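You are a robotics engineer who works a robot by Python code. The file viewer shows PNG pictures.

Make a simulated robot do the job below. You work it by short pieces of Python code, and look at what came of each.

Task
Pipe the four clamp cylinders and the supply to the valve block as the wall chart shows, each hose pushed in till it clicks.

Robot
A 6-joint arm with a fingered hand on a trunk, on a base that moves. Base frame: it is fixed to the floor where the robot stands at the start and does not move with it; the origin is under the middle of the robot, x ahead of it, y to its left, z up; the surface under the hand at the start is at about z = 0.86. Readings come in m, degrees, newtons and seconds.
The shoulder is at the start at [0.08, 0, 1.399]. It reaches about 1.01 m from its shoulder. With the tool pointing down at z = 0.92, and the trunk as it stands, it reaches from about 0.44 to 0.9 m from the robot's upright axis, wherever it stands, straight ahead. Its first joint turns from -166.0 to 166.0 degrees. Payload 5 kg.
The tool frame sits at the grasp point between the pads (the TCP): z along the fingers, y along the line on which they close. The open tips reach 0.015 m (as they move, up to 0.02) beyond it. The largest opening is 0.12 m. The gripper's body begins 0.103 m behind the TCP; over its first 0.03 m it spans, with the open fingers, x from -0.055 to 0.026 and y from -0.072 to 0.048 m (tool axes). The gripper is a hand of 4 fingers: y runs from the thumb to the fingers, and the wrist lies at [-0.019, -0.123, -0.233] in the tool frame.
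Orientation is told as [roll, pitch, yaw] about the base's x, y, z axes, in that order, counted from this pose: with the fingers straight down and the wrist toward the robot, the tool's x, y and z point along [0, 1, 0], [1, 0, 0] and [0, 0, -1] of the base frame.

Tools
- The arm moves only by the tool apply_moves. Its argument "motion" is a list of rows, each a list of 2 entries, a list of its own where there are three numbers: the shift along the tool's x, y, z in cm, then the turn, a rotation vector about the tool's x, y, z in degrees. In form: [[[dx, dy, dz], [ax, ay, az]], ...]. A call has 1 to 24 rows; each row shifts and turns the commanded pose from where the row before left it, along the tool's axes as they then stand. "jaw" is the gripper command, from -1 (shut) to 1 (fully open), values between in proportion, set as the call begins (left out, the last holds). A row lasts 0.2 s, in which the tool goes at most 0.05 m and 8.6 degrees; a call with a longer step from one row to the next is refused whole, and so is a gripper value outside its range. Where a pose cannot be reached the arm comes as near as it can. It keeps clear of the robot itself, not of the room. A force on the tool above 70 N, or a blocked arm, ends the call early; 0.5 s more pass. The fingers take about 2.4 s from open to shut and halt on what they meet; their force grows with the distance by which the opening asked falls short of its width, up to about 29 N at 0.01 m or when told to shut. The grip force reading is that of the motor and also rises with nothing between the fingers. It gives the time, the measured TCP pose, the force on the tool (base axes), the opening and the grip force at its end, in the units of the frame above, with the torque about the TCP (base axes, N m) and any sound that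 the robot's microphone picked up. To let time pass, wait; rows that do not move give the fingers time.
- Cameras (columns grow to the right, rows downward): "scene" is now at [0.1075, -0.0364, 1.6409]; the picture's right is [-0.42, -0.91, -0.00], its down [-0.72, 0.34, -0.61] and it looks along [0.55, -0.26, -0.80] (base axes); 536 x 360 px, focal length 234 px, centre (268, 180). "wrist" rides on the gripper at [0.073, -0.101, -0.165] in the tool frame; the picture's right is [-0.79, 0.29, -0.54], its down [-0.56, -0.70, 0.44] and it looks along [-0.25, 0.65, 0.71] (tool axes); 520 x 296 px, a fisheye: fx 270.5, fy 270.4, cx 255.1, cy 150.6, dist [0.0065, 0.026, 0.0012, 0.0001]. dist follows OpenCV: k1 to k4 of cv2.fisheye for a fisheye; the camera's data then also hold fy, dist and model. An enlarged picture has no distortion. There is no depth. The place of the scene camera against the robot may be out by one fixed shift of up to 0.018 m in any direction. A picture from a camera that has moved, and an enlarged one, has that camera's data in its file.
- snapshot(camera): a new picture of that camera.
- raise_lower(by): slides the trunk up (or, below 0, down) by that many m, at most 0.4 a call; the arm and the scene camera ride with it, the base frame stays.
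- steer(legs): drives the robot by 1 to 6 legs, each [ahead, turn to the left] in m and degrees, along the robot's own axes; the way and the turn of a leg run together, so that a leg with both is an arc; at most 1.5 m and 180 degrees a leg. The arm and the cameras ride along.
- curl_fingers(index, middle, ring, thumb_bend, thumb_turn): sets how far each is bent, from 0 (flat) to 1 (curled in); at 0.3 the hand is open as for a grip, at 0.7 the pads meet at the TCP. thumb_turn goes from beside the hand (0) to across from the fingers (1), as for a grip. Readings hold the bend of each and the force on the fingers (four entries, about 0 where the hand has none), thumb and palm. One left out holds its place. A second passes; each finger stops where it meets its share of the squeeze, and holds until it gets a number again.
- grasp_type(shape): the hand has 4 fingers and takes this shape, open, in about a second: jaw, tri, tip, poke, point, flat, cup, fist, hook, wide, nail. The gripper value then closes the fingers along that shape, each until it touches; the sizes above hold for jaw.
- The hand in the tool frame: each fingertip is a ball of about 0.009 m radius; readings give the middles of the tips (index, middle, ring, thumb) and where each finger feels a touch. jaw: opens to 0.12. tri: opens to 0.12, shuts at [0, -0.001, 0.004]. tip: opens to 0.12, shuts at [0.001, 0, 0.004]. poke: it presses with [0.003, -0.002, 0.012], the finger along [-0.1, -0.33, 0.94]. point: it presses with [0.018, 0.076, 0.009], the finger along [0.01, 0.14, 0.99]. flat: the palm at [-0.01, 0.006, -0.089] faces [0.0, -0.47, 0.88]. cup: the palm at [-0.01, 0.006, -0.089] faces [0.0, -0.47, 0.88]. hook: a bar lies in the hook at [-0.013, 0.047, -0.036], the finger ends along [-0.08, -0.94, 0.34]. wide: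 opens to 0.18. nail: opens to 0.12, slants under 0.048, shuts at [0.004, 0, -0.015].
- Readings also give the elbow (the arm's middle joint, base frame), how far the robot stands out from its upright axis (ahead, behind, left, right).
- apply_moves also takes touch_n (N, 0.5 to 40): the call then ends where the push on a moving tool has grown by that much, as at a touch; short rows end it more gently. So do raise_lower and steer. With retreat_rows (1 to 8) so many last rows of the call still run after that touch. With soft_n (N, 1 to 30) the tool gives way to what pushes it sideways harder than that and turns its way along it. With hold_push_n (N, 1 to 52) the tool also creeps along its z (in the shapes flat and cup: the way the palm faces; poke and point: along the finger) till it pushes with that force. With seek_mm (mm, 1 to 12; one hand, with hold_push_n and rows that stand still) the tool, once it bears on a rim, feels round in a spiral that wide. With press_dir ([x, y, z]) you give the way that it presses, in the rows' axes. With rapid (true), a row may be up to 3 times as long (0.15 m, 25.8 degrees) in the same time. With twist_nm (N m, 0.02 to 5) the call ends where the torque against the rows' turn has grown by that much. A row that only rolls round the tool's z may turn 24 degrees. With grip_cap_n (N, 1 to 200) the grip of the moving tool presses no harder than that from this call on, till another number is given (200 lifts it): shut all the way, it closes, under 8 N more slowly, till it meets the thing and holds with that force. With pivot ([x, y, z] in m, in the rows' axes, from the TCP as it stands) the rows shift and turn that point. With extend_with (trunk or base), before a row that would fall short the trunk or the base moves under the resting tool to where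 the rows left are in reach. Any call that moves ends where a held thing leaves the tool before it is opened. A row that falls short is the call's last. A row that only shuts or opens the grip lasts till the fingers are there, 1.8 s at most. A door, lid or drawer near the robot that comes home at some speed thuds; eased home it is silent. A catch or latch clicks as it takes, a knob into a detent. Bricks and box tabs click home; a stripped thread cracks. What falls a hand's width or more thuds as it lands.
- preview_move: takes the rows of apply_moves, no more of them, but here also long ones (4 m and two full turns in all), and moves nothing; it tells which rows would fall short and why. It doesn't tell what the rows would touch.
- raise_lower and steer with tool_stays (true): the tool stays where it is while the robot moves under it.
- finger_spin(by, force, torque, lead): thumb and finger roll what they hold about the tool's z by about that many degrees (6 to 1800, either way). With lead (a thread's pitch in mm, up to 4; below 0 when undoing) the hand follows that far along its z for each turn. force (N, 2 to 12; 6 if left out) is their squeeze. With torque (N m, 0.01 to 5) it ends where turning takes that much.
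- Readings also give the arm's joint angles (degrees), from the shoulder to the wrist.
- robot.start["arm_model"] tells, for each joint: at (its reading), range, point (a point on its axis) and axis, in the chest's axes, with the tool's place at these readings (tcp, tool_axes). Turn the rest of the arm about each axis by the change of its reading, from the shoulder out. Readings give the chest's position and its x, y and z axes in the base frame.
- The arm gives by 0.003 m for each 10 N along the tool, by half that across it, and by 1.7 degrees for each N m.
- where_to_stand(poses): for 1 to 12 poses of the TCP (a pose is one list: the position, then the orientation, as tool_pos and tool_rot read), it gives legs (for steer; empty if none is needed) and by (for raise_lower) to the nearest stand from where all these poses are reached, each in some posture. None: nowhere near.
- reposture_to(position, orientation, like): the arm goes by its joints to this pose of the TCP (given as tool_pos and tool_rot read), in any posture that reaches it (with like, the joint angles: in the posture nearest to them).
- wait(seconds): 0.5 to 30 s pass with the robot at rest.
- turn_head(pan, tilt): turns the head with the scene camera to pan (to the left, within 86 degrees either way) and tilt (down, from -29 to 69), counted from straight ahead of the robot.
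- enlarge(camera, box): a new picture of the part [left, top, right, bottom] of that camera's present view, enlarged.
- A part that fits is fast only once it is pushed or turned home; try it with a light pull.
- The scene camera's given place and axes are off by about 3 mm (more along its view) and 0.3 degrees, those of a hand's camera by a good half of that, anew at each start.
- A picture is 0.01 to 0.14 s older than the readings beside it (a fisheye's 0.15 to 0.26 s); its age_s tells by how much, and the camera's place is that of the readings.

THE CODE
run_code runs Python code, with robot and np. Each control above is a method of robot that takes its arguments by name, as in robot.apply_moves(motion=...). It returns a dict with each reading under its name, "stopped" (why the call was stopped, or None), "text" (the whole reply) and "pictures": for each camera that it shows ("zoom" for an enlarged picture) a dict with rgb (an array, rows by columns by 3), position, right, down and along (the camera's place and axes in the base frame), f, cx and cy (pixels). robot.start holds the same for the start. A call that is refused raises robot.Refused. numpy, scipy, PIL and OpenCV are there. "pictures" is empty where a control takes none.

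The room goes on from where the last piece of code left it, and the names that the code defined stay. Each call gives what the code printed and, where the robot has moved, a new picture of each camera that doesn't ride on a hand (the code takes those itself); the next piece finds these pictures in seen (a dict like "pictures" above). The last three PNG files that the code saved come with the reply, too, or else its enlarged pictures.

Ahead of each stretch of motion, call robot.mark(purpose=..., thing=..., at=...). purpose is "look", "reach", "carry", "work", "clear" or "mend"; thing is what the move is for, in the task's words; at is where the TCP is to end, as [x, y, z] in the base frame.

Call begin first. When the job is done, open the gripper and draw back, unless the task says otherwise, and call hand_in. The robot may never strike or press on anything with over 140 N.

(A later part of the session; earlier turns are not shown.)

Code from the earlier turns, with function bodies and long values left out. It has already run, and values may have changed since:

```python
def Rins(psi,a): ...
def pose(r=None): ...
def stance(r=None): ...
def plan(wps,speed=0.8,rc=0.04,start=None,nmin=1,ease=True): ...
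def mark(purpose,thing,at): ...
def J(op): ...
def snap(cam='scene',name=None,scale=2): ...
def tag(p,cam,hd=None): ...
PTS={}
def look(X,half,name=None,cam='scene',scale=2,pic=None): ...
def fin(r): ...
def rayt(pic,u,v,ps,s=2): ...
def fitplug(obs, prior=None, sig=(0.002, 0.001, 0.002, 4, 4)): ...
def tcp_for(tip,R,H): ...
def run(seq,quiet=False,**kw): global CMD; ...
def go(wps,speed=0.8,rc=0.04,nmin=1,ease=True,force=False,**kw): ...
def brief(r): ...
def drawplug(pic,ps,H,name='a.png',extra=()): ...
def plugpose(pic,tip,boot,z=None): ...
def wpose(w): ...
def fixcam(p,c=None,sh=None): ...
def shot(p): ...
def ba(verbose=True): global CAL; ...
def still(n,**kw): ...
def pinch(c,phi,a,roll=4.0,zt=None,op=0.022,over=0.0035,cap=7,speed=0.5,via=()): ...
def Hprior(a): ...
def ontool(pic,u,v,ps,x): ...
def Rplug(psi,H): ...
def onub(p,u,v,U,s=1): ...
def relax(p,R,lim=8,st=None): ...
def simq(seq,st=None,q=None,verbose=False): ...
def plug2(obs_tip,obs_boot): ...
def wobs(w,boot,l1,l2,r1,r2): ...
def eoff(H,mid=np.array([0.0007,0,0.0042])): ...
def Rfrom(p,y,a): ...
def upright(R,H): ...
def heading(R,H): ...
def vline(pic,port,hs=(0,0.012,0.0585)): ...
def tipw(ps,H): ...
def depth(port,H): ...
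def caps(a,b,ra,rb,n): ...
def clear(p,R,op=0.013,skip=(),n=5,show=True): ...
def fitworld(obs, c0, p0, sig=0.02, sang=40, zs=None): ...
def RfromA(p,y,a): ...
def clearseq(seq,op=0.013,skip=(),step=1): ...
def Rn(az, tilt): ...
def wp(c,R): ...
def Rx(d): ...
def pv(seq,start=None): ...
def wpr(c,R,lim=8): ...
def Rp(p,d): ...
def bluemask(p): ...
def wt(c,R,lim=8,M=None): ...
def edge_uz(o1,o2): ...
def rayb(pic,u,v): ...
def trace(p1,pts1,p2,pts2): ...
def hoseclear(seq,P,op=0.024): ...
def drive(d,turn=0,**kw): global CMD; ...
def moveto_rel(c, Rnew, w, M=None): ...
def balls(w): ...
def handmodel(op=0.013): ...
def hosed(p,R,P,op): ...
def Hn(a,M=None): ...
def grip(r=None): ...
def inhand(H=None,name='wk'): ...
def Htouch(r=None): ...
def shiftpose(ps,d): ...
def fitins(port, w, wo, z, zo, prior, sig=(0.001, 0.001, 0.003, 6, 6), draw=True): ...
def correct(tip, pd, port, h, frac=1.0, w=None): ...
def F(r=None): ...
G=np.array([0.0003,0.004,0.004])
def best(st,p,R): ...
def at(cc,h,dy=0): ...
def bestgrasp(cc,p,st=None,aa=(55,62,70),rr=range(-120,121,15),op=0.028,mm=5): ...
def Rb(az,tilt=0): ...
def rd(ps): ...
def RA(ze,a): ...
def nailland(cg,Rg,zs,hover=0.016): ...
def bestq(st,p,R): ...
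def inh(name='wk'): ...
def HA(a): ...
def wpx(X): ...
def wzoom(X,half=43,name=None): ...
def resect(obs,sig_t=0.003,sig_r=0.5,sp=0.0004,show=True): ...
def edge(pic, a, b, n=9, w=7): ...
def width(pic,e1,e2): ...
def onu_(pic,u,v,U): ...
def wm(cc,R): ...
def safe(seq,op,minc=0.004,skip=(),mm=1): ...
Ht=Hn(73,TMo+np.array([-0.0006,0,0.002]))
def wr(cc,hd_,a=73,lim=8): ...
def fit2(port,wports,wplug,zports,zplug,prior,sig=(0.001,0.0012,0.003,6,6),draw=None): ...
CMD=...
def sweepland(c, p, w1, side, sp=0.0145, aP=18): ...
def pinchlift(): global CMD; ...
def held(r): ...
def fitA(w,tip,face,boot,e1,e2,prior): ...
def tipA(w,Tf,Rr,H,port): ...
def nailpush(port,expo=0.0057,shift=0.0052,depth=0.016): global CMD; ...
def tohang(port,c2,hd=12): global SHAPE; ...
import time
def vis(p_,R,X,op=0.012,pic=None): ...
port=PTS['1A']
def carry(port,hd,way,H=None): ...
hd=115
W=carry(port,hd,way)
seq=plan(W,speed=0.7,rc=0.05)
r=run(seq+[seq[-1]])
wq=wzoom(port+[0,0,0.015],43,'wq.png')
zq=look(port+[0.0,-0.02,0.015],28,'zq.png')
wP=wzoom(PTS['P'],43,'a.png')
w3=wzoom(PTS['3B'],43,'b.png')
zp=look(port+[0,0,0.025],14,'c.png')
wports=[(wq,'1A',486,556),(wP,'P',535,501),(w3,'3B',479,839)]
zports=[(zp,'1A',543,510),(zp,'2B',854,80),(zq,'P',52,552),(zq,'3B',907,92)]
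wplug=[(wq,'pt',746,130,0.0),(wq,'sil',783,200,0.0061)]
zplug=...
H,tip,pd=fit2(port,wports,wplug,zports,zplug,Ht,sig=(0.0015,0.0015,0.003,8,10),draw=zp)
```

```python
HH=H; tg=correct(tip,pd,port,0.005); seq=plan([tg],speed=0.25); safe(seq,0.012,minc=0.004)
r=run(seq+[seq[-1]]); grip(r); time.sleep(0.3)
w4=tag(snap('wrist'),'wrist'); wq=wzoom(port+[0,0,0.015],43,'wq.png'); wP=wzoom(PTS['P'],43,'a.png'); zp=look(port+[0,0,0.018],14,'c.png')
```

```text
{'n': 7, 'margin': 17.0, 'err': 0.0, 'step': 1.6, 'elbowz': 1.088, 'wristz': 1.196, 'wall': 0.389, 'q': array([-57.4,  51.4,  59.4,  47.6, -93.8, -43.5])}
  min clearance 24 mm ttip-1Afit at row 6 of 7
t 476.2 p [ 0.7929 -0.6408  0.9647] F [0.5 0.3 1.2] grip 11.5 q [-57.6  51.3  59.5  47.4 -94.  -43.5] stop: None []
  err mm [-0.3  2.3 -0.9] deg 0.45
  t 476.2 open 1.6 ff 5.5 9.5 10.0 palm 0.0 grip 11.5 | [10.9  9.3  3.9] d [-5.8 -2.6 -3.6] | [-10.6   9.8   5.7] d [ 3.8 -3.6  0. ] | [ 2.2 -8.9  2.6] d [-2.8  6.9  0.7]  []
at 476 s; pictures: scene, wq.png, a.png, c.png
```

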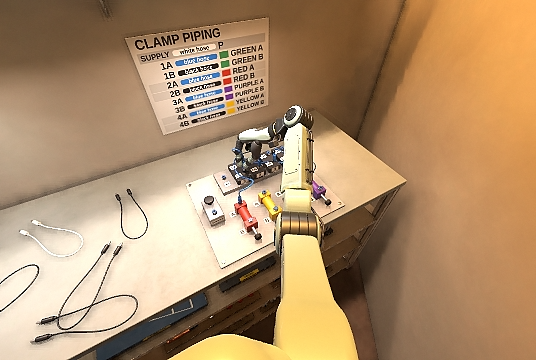

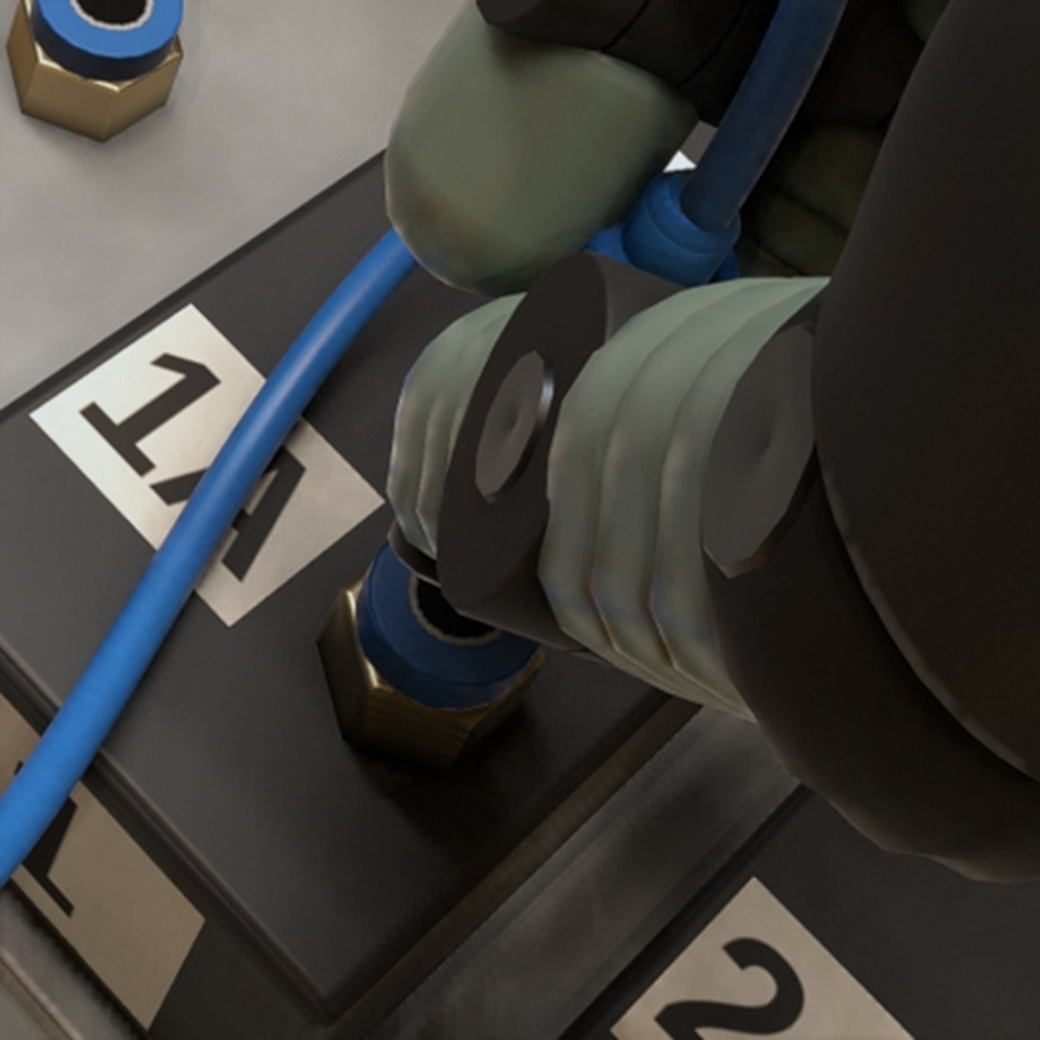

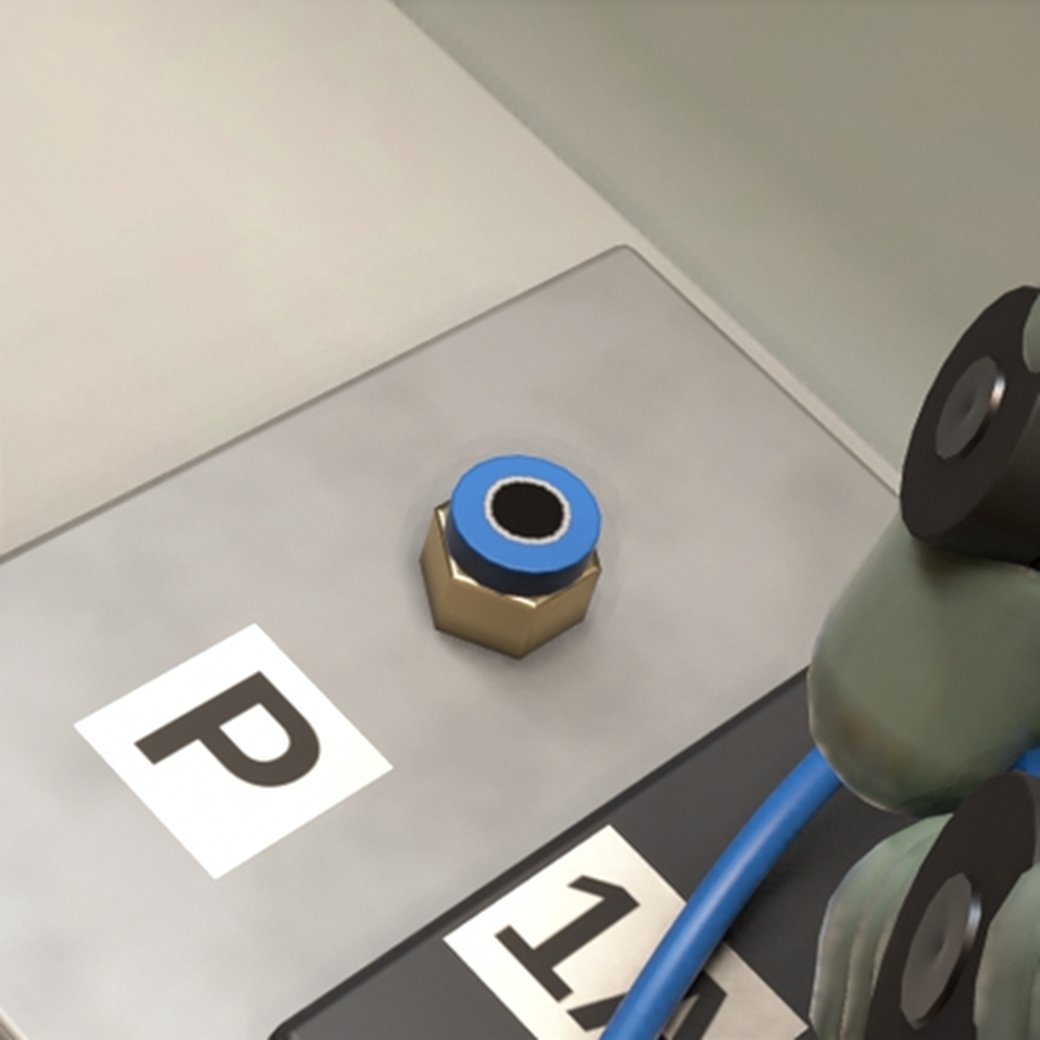

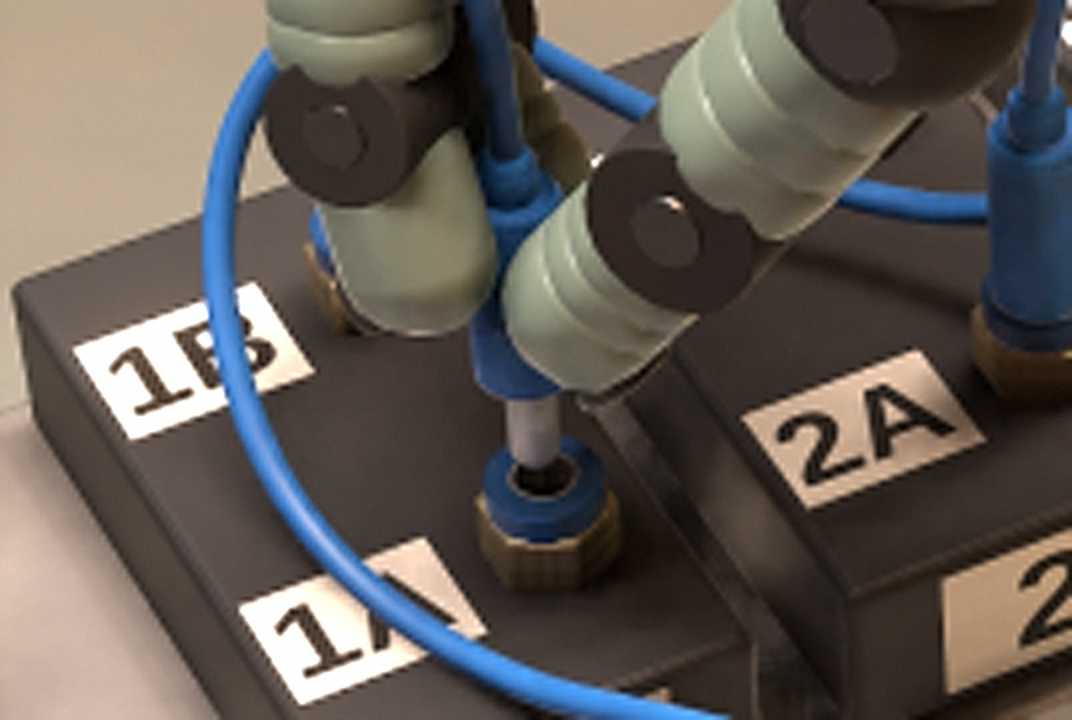

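```python
wports=[(wq,'1A',455,599),(wP,'P',526,513)]
zports=[(zp,'1A',545,480)]
wplug=[(wq,'pt',696,204,0.0),(wq,'sil',738,270,0.0061)]
zplug=[(zp,'pt',507,161,0.0),(zp,'pt',536,453,0.0465),(zp,'sil',471,345,0.0061),(zp,'sil',507,420,0.003),(zp,'sil',559,420,0.003)]
H,tip,pd=fit2(port,wports,wplug,zports,zplug,H,sig=(0.001,0.001,0.002,4,4),draw=zp)
```

```text
cam shift mm [ 1.1 -0.5  0.8] sd [1.8 1.5 2.2] rot deg [-0.07 -0.09  0.08] res [0.1 0.1]
cam shift mm [-0.1 -0.2 -0. ] sd [1.8 1.6 1.8] rot deg [-0.01  0.01 -0.01] res [0.]
C [-0.001   0.0019  0.0074] a 73.9 yaw -10.0 maxres 1.4 tip-port [0.4 0.6 4.4] sd [0.8 0.4 0.7] dir [-0.0145  0.006  -0.9999]
at 476 s; pictures: zko.png
```

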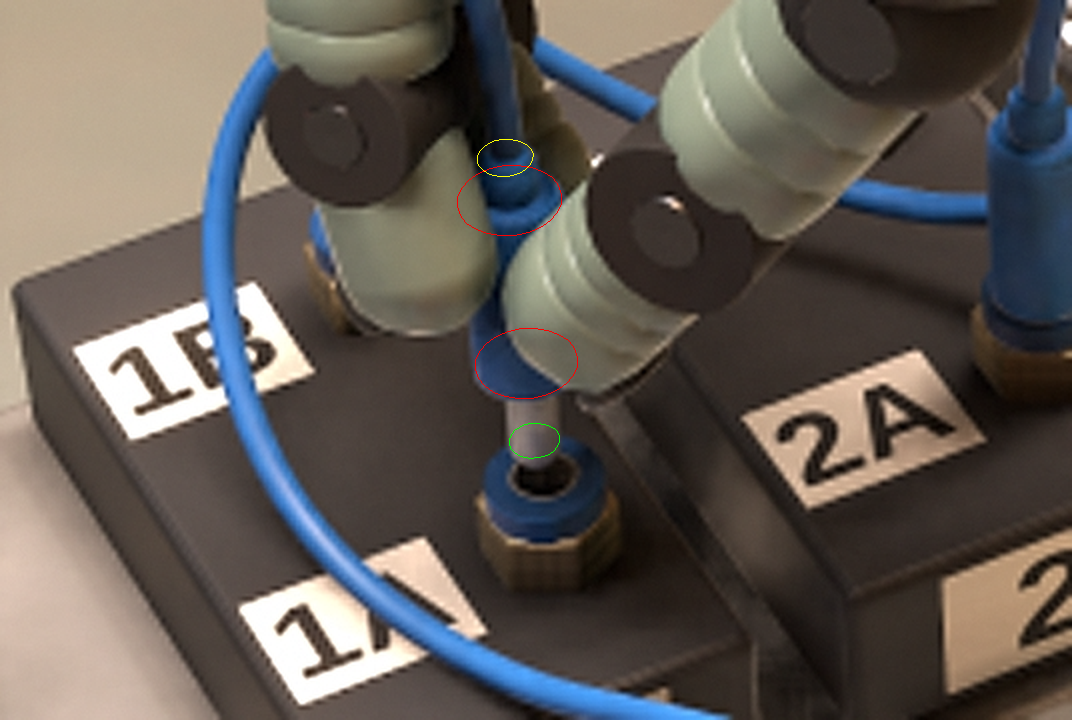

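```python
HH=H; tg=correct(tip,pd,port,0.003)
mark('work','blue hose into valve port 1A',tg[0]+[0,0,-0.02])
z0=pose()[0][2]
seq=[tg]+[(tg[0]+[0,0,-0.0135*k/6],tg[1]) for k in range(1,7)]
r=run(seq,touch_n=6); grip(r); print(F(r),'tip depth',(z0-pose()[0][2])-(tip-port)[2])
time.sleep(0.2); zp=look(port+[0,0,0.018],14,'c.png')
```

```text
t 478.4 p [ 0.7918 -0.6414  0.9543] F [0.5 0.3 0.9] grip 11.8 q [-57.4  50.2  59.7  47.8 -92.7 -45. ] stop: stopped in row 7: the force on the tool changed by as much as was asked; the commanded pose now lies on the row's line, as far along as the tool got []
  err mm [-0.5  2.1  3.7] deg 0.38
  t 478.4 open 1.6 ff 5.8 10.2 10.8 palm 0.1 grip 11.8 | [10.9  9.3  3.9] d [-6.2 -2.2 -2.7] | [-10.6   9.8   5.7] d [ 3.4 -2.6  1.4] | [ 2.2 -8.9  2.6] d [-2.6  7.   0.8] stopped in row 7: the force on the tool changed by as much as was asked; the commanded pose now lies on the row's line, as far along as the tool got []
[0.5 0.3 0.9] tip depth 0.005964155132262228
at 478 s; pictures: scene, c.png
```

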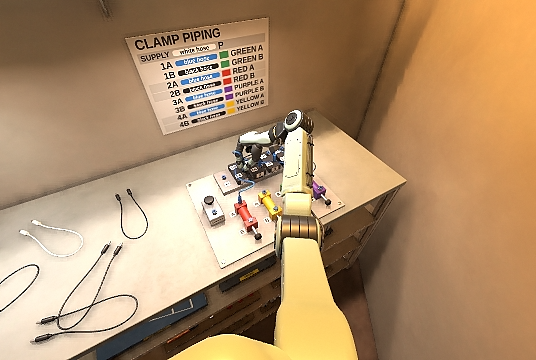

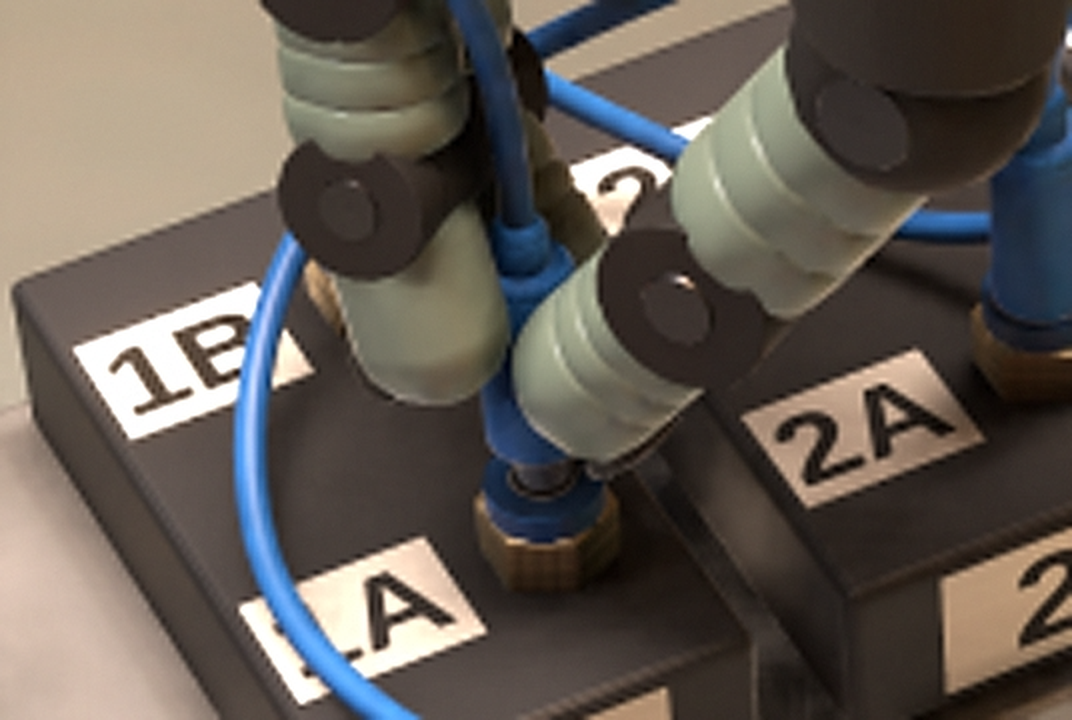

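```python
pa=pose()[0]
r=run([(CMD[0]+[0,0,-0.001*k],CMD[1]) for k in range(1,5)]+[(CMD[0]+[0,0,-0.004],CMD[1])],touch_n=11); grip(r); print(F(r),'tip depth',(z0-pose()[0][2])-(tip-port)[2], pose()[0]-pa)
time.sleep(0.2); zp=look(port+[0,0,0.018],14,'c.png')
```

```text
t 479.6 p [ 0.7924 -0.6434  0.9529] F [0.2 0.8 7.1] grip 11.9 q [-57.3  50.1  59.5  47.9 -92.4 -45.4] stop: None []
  err mm [ 0.5 -2.1  2.6] deg 0.41
  t 479.6 open 1.7 ff 6.1 10.4 11.3 palm 0.0 grip 11.9 | [10.9  9.3  3.9] d [-6.1 -2.6 -2.3] | [-11.1  10.7   5.4] d [ 4.3 -3.6  1.6] | [ 2.2 -8.9  2.6] d [-1.9  7.3  1.5]  []
[0.2 0.8 7.1] tip depth 0.007364155132262296 [ 0.0005 -0.0021 -0.0014]
at 480 s; pictures: scene, c.png
```

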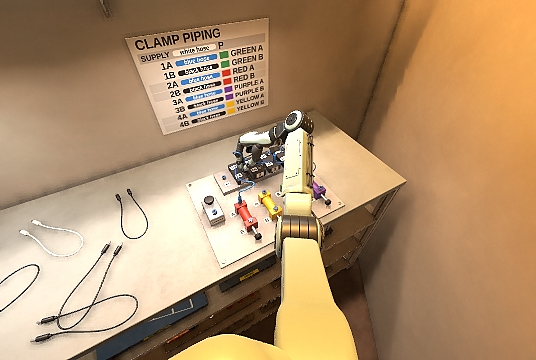

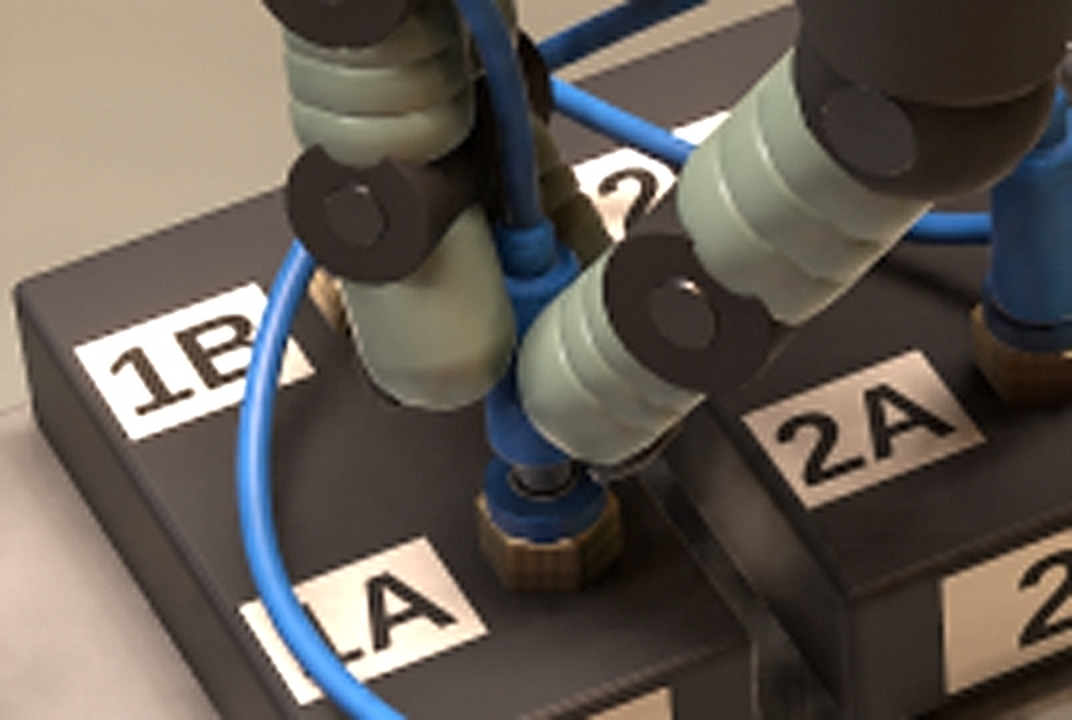

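```python
w4=tag(snap('wrist'),'wrist'); wq=wzoom(port+[0,0,0.015],43,'wq.png'); wP=wzoom(PTS['P'],43,'a.png')
print(r['text'][:900])
```

```text
time_s: 479.6
tool_pos: [0.4815, -0.9, 0.9529]
tool_rot: [16.0, -10.7, 2.8]
ft_force: [0.5, 0.7, 7.1]
wrist_torque: [-0.06, 0.01, 0.03]
opening: 0.0017
gripper_force: 11.9
shape: tri
bend: [0.7, 0.68, 1.0, 0.69, 1.0]
finger forces: [6.1, 10.4, 0.0, 0.0, 11.3, 0.0]
fingertips: [[0.0109, 0.0093, 0.0039], [-0.0111, 0.0107, 0.0054], [-0.0325, -0.0053, -0.0778], [0.0022, -0.0089, 0.0026]]
touch: [[0.0048, 0.0067, 0.0016], [-0.0068, 0.0071, 0.007], -, [0.0003, -0.0016, 0.0041]]
joint angles: [-57.3, 50.1, 0.0, 59.5, 47.9, -92.4, -45.4]
elbow: [0.1403, -0.7114, 1.0687]
joints allow a turn about the tool's z of: [150.0, -20.0]
trunk travel left (down, up): [-0.578, 0.262]
robot x, y, heading: [-0.0112, -0.3573, -113.8]
stands out: [0.508, 0.296, 0.731, 0.338]
chest position: [-0.0119, -0.3573, 1.2993]
chest axes: [[-0.4044, -0.9146, 0.0003], [0.9146, -0.4044, 0.0006], [-0.0004, 0.0006, 1.0]]
hea
at 480 s; pictures: wq.png, a.png
```

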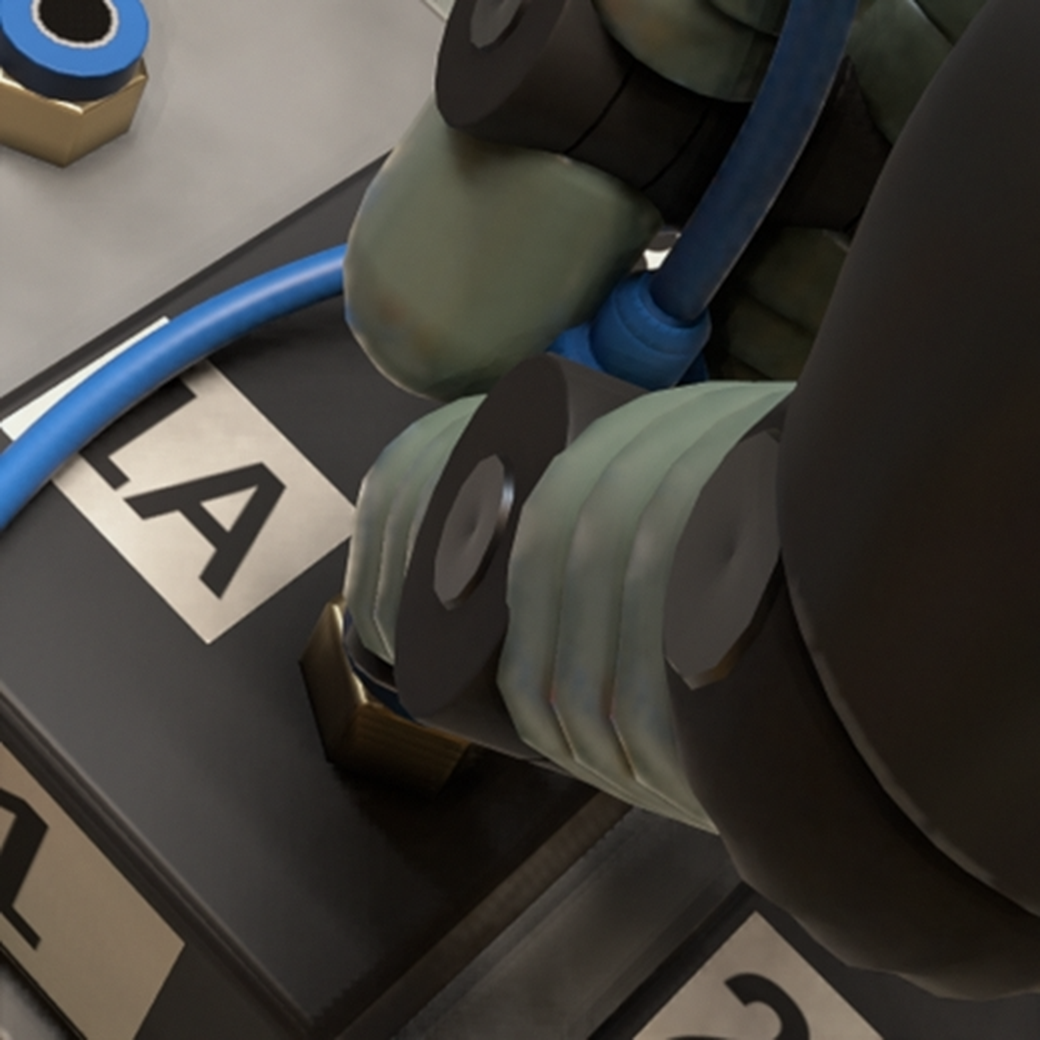

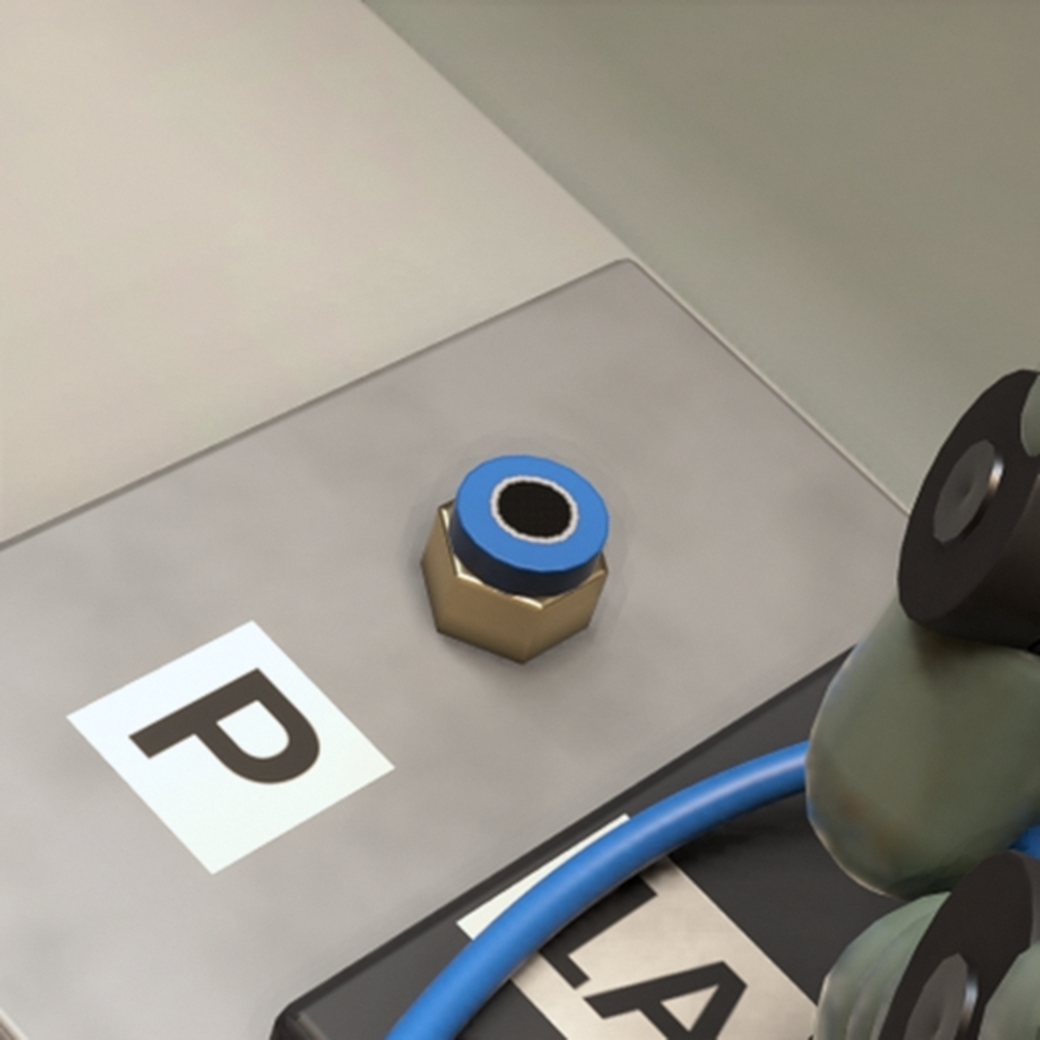

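```python
def topoff(port,wports,zports,wpt,zpt):
    Tw,Rw=resect(wports,show=False); Tz,Rz_=resect(zports,sig_t=0.002,sig_r=0.15,sp=0.0003,show=False)
    M=np.zeros((3,3)); b=np.zeros(3)
    for (pic,u,v),T_,Q_ in ((wpt,Tw,Rw),(zpt,Tz,Rz_)):
        o,d=rayb(pic,u,v); o=T_(o); d=Q_@d; P_=np.eye(3)-np.outer(d,d); M+=P_; b+=P_@o; print('ray',d)
    X=np.linalg.solve(M,b); print('top-port mm',np.round((X-port)*1000,1)); return X
X=topoff(port,[(wq,'1A',459,616),(wP,'P',532,514)],[(zp,'1A',545,480)],(wq,664,305),(zp,525,234))
```

```text
ray [ 0.6652  0.19   -0.722 ]
ray [ 0.6839 -0.2661 -0.6793]
top-port mm [ 1.4 -1.2 38.2]
at 480 s; pictures: none, as the robot has not moved
```

```python
Tw,Rw=resect([(wq,'1A',459,616),(wP,'P',532,514)],show=False)
pm=port-(Tw(port)-port); print(pm-port)
def shoulderpose(pm,hd,hs,off=(0,0)):
    R=Rins(hd,88); return (pm+[off[0],off[1],hs+0.011]-R@G,R)
tg=shoulderpose(pm,hd,0.0327,(0.0007,-0.0006)); print(best(stance(),*tg), tg[0]-pose()[0])
pa=pose()[0]; p1=np.array([CMD[0][0],CMD[0][1],pa[2]+0.0005])
seq=plan([tg],speed=0.3,start=(p1,CMD[1])); safe(seq,0.026,minc=0.004)
r=run([(p1,CMD[1])]*3,jaw=J(0.026),quiet=True); grip(r)
r=run(seq+[seq[-1]]); time.sleep(0.3)
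zp=look(port+[0,0,0.03],14,'c.png'); w4=tag(snap('wrist'),'wrist'); wq=wzoom(port+[0,0,0.03],43,'wq.png')
```

```text
[-0.0011  0.      0.0002]
(18, array([-63.,  49.,  72.,  30., -97., -42.])) [-0.001   0.0002  0.021 ]
{'n': 9, 'margin': 17.6, 'err': 0.0, 'step': 2.5, 'elbowz': 1.083, 'wristz': 1.206, 'wall': 0.418, 'q': array([-62.6,  49.1,  72.4,  30.3, -97.4, -42.2])}
  min clearance 18 mm ttip-1Afit at row 0 of 9
  t 480.7 open 26.4 ff 0.0 0.0 0.0 palm 0.1 grip 0.0 | [11.  23.1  5.5] | [-12.3  23.5   4.9] | [  0.  -24.1   4.4]  []
t 483.1 p [ 0.7917 -0.6444  0.9732] F [ 0.1 -0.3  0.8] grip 0.0 q [-62.6  49.2  72.1  30.1 -97.3 -42. ] stop: None []
  err mm [ 0.3 -1.2 -0.7] deg 0.43
at 484 s; pictures: scene, c.png, wq.png
```

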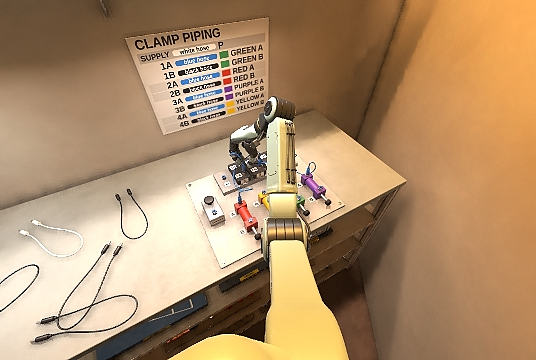

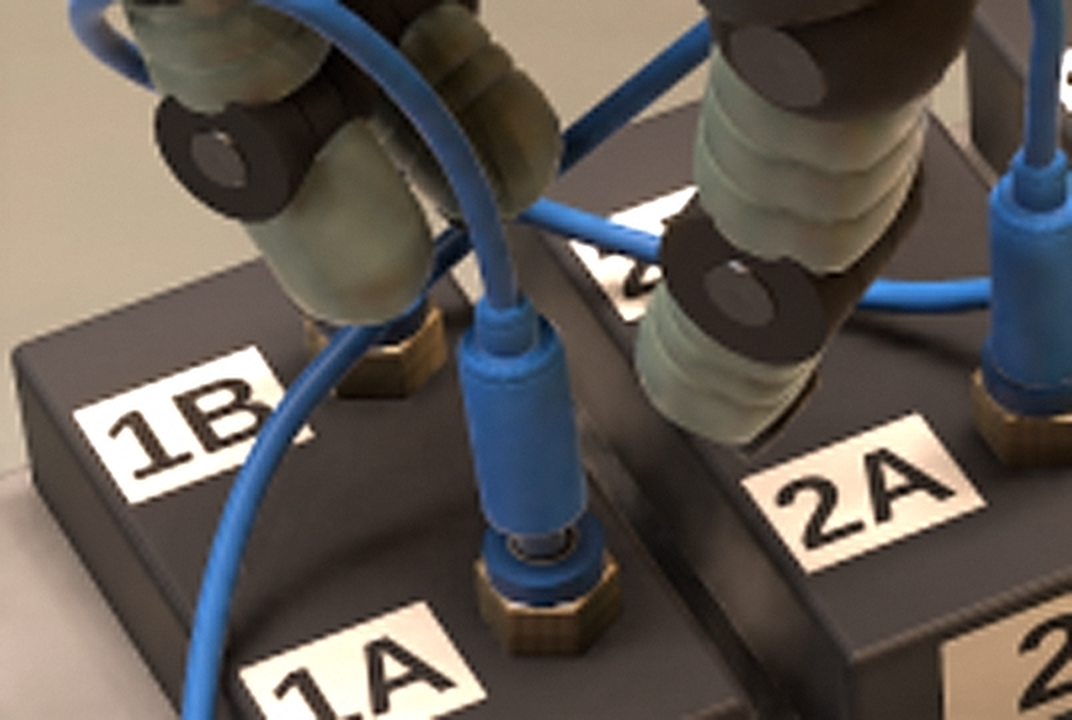

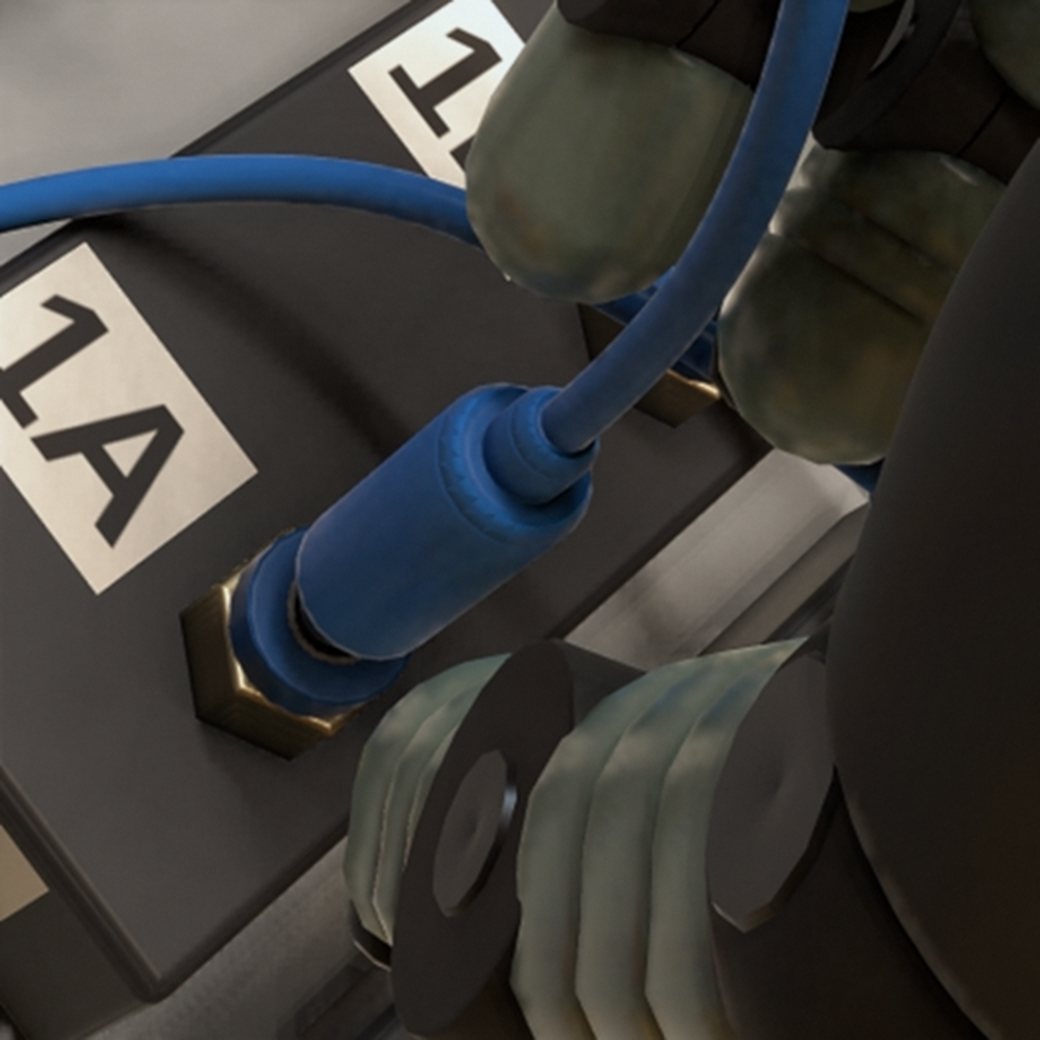

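```python
X=topoff(port,[(wq,'1A',325,622)],[(zp,'1A',543,543)],(wq,553,428),(zp,504,307))
Tw,Rw=resect([(wq,'1A',325,622)],show=False); pm=port-(Tw(port)-port); print('pm',pm-port)
P_,R_=pose(); g=P_+R_@G; print('G-port',np.round((g-pm)*1000,1))
```

```text
ray [ 0.5724 -0.0403 -0.819 ]
ray [ 0.6837 -0.263  -0.6808]
top-port mm [ 0.7  1.8 38.9]
pm [-0.0014  0.0014 -0.0009]
G-port [ 1.3 -3.2 44.1]
at 484 s; pictures: none, as the robot has not moved
```

```python
tg=(CMD[0]+[-0.0008,0.002,0],CMD[1])
r=run([tg]*4,jaw=-1,grip_cap_n=4); grip(r)
P_,R_=pose(); g=P_+R_@G; print('G-port',np.round((g-pm)*1000,1))
time.sleep(0.2); zp=look(port+[0,0,0.03],14,'c.png')
```

```text
t 487.3 p [ 0.7909 -0.6424  0.9722] F [-0.8  0.6  0.1] grip 0.0 q [-62.7  48.9  72.6  30.1 -97.5 -41.8] stop: None []
  err mm [ 0.3 -1.2 -1.7] deg 0.39
  t 487.3 open 0.0 ff 0.0 0.0 0.1 palm 0.1 grip 0.0 | [12.4  6.6  5.7] | [-12.9   6.5   5.3] | [ 0.4 -9.   4. ]  []
G-port [ 0.5 -1.2 43.1]
at 487 s; pictures: scene, c.png
```

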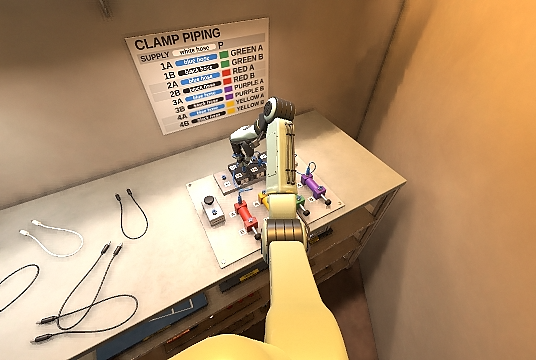

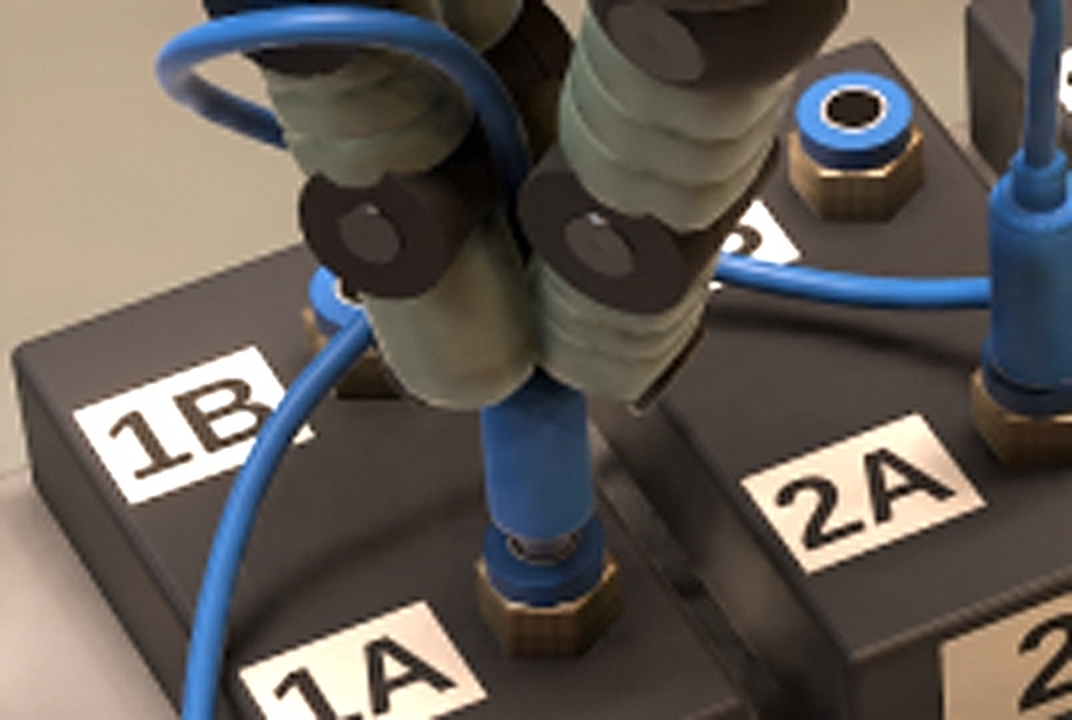

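```python
p2=CMD[0].copy(); za=pose()[0][2]
r=run([(p2+[0,0,-z_],CMD[1]) for z_ in np.linspace(0,0.019,10)[1:]],touch_n=24); grip(r); print(F(r),'descended',za-pose()[0][2]); print([l for l in r['text'].split('\n') if 'hear' in l or 'sound' in l])
time.sleep(0.2); zp=look(port+[0,0,0.03],14,'c.png')
```

```text
t 489.5 p [ 0.7895 -0.6432  0.9615] F [-2.9 -0.7 13.1] grip 4.0 q [-62.7  48.   72.1  30.2 -96.1 -42.6] stop: None []
  err mm [-1.1 -2.   6.6] deg 0.38
  t 489.5 open 0.0 ff 11.4 10.1 0.1 palm 0.1 grip 4.0 | [10.1  0.   3.8] d [-5.1  2.9  3.5] | [-12.    1.8   3.6] d [6.9 1.8 2.6] | [ 0.  -6.8  3.2]  []
[-2.9 -0.7 13.1] descended 0.010699999999999932
[]
at 490 s; pictures: scene, c.png
```

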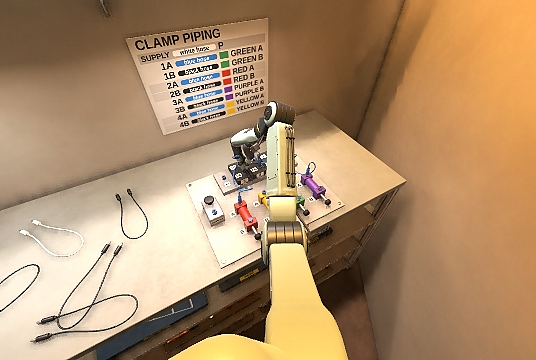

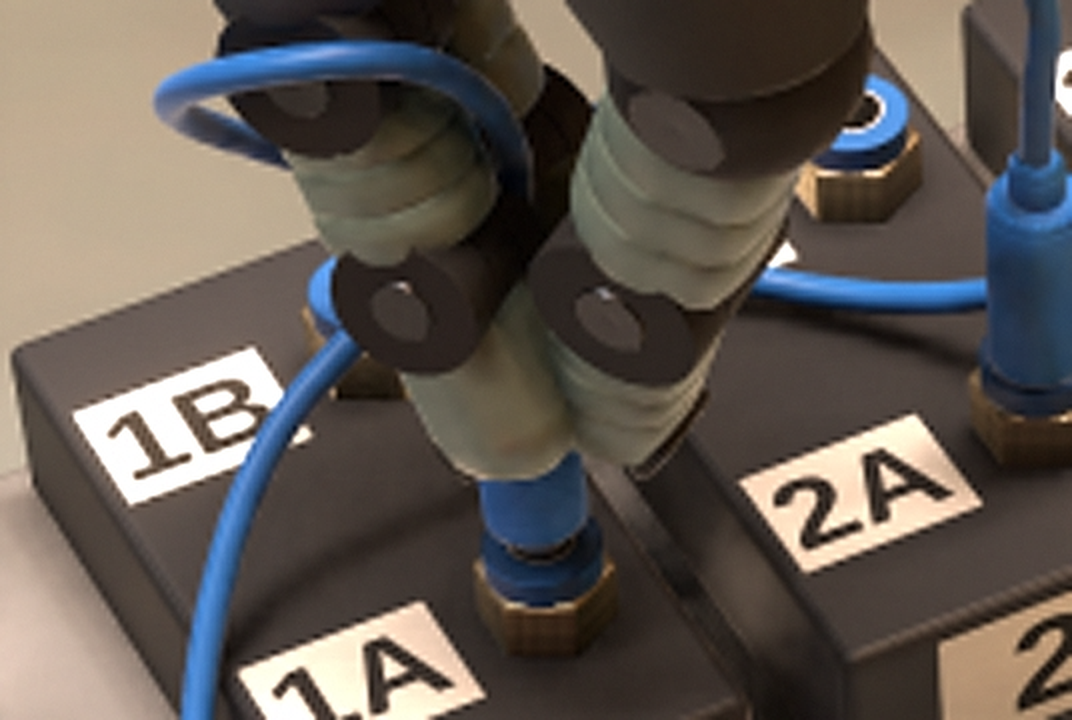

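```python
p2=CMD[0].copy(); za=pose()[0][2]
r=run([(p2+[0,0,-z_],CMD[1]) for z_ in np.linspace(0,0.008,6)[1:]],touch_n=13); grip(r); print(F(r),'descended',za-pose()[0][2])
time.sleep(0.2); zp=look(port+[0,0,0.03],14,'c.png')
```

```text
t 490.8 p [ 0.7892 -0.6441  0.9569] F [-5.1 -1.5 17. ] grip 4.2 q [-62.6  47.6  71.8  30.2 -95.4 -43. ] stop: None []
  err mm [-1.4 -2.9 10. ] deg 0.59
  t 490.8 open 0.0 ff 16.2 17.3 0.0 palm 0.1 grip 4.2 | [10.6 -1.5  3. ] d [-6.2  5.  -0.4] | [-12.2   1.    3.3] d [ 7.3  4.6 -0.1] | [ 0.  -6.8  3.2]  []
[-5.1 -1.5 17. ] descended 0.0046000000000000485
at 491 s; pictures: scene, c.png
```

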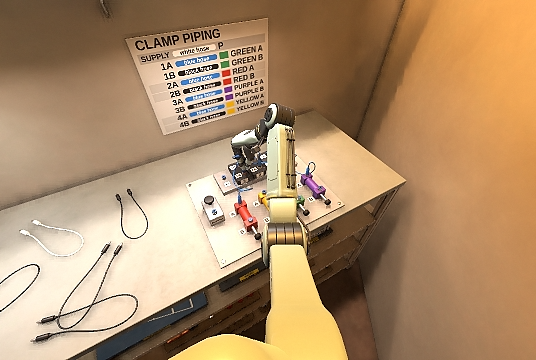

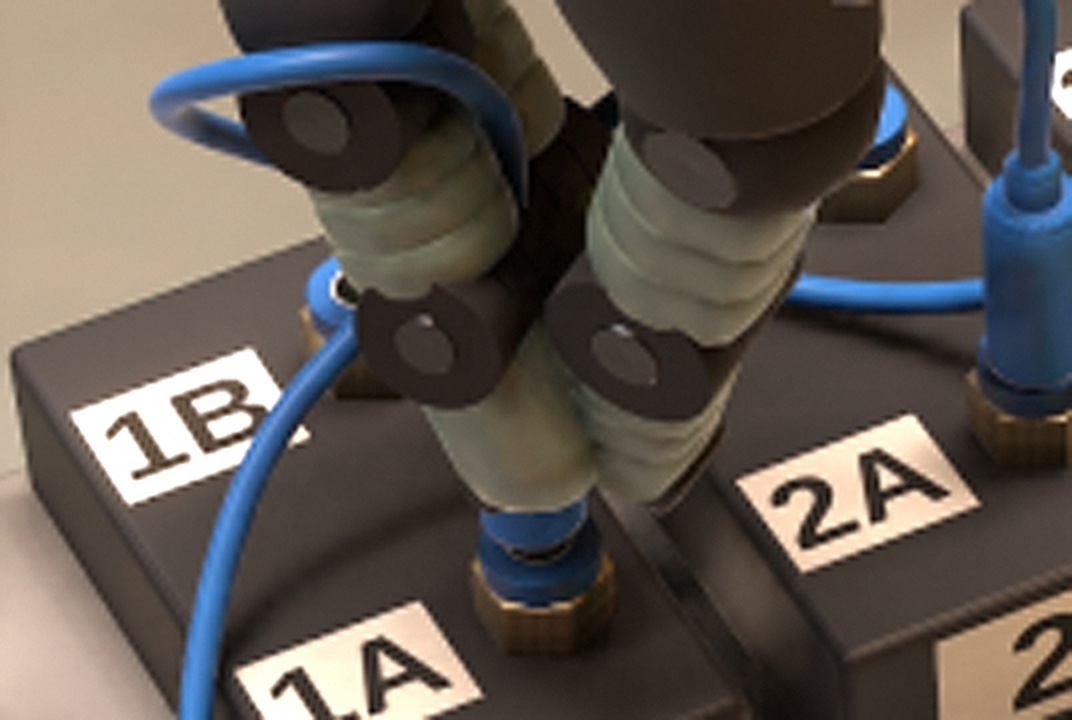

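```python
mark('mend','blue hose in valve port 1A: new hold above the plug',pose()[0]+[0.003,0.003,0.015])
pa=pose()[0]; Rq=CMD[1]; p1=np.array([CMD[0][0],CMD[0][1],pa[2]])
r=run([(p1+[0,0,-0.003],Rq),(p1,Rq),(p1+[0,0,0.002],Rq)],jaw=J(0.022),quiet=True); grip(r)
G2=np.array([0.0,0.0015,0.004])
p2=pm+[0,0,0.0315+0.0115]-Rq@G2; print(p2-pa)
r=run(plan([(p2,Rq)],speed=0.25,start=CMD)+[(p2,Rq)])
P_,R_=pose(); print('port in tool',np.round(R_.T@(pm+[0,0,0.043]-P_)*1000,1))
time.sleep(0.3); zp=look(port+[0,0,0.03],14,'c.png'); w4=tag(snap('wrist'),'wrist'); wq=wzoom(port+[0,0,0.03],43,'wq.png')
```

```text
t 492.7 open 22.3 ff 0.1 0.0 0.0 palm 0.0 grip 0.0 | [11.2 20.   5.1] | [-10.9  19.7   5.3] | [ -0.6 -21.    3.3]  []
[0.0033 0.0042 0.0152]
t 494.0 p [ 0.7929 -0.6401  0.9716] F [ 0.5  0.  -0.9] grip 0.1 q [-63.   49.   72.3  30.  -97.3 -41.6] stop: None []
  err mm [ 0.4 -0.2 -0.5] deg 0.43
port in tool [0.4 1.2 3.5]
at 494 s; pictures: scene, c.png, wq.png
```

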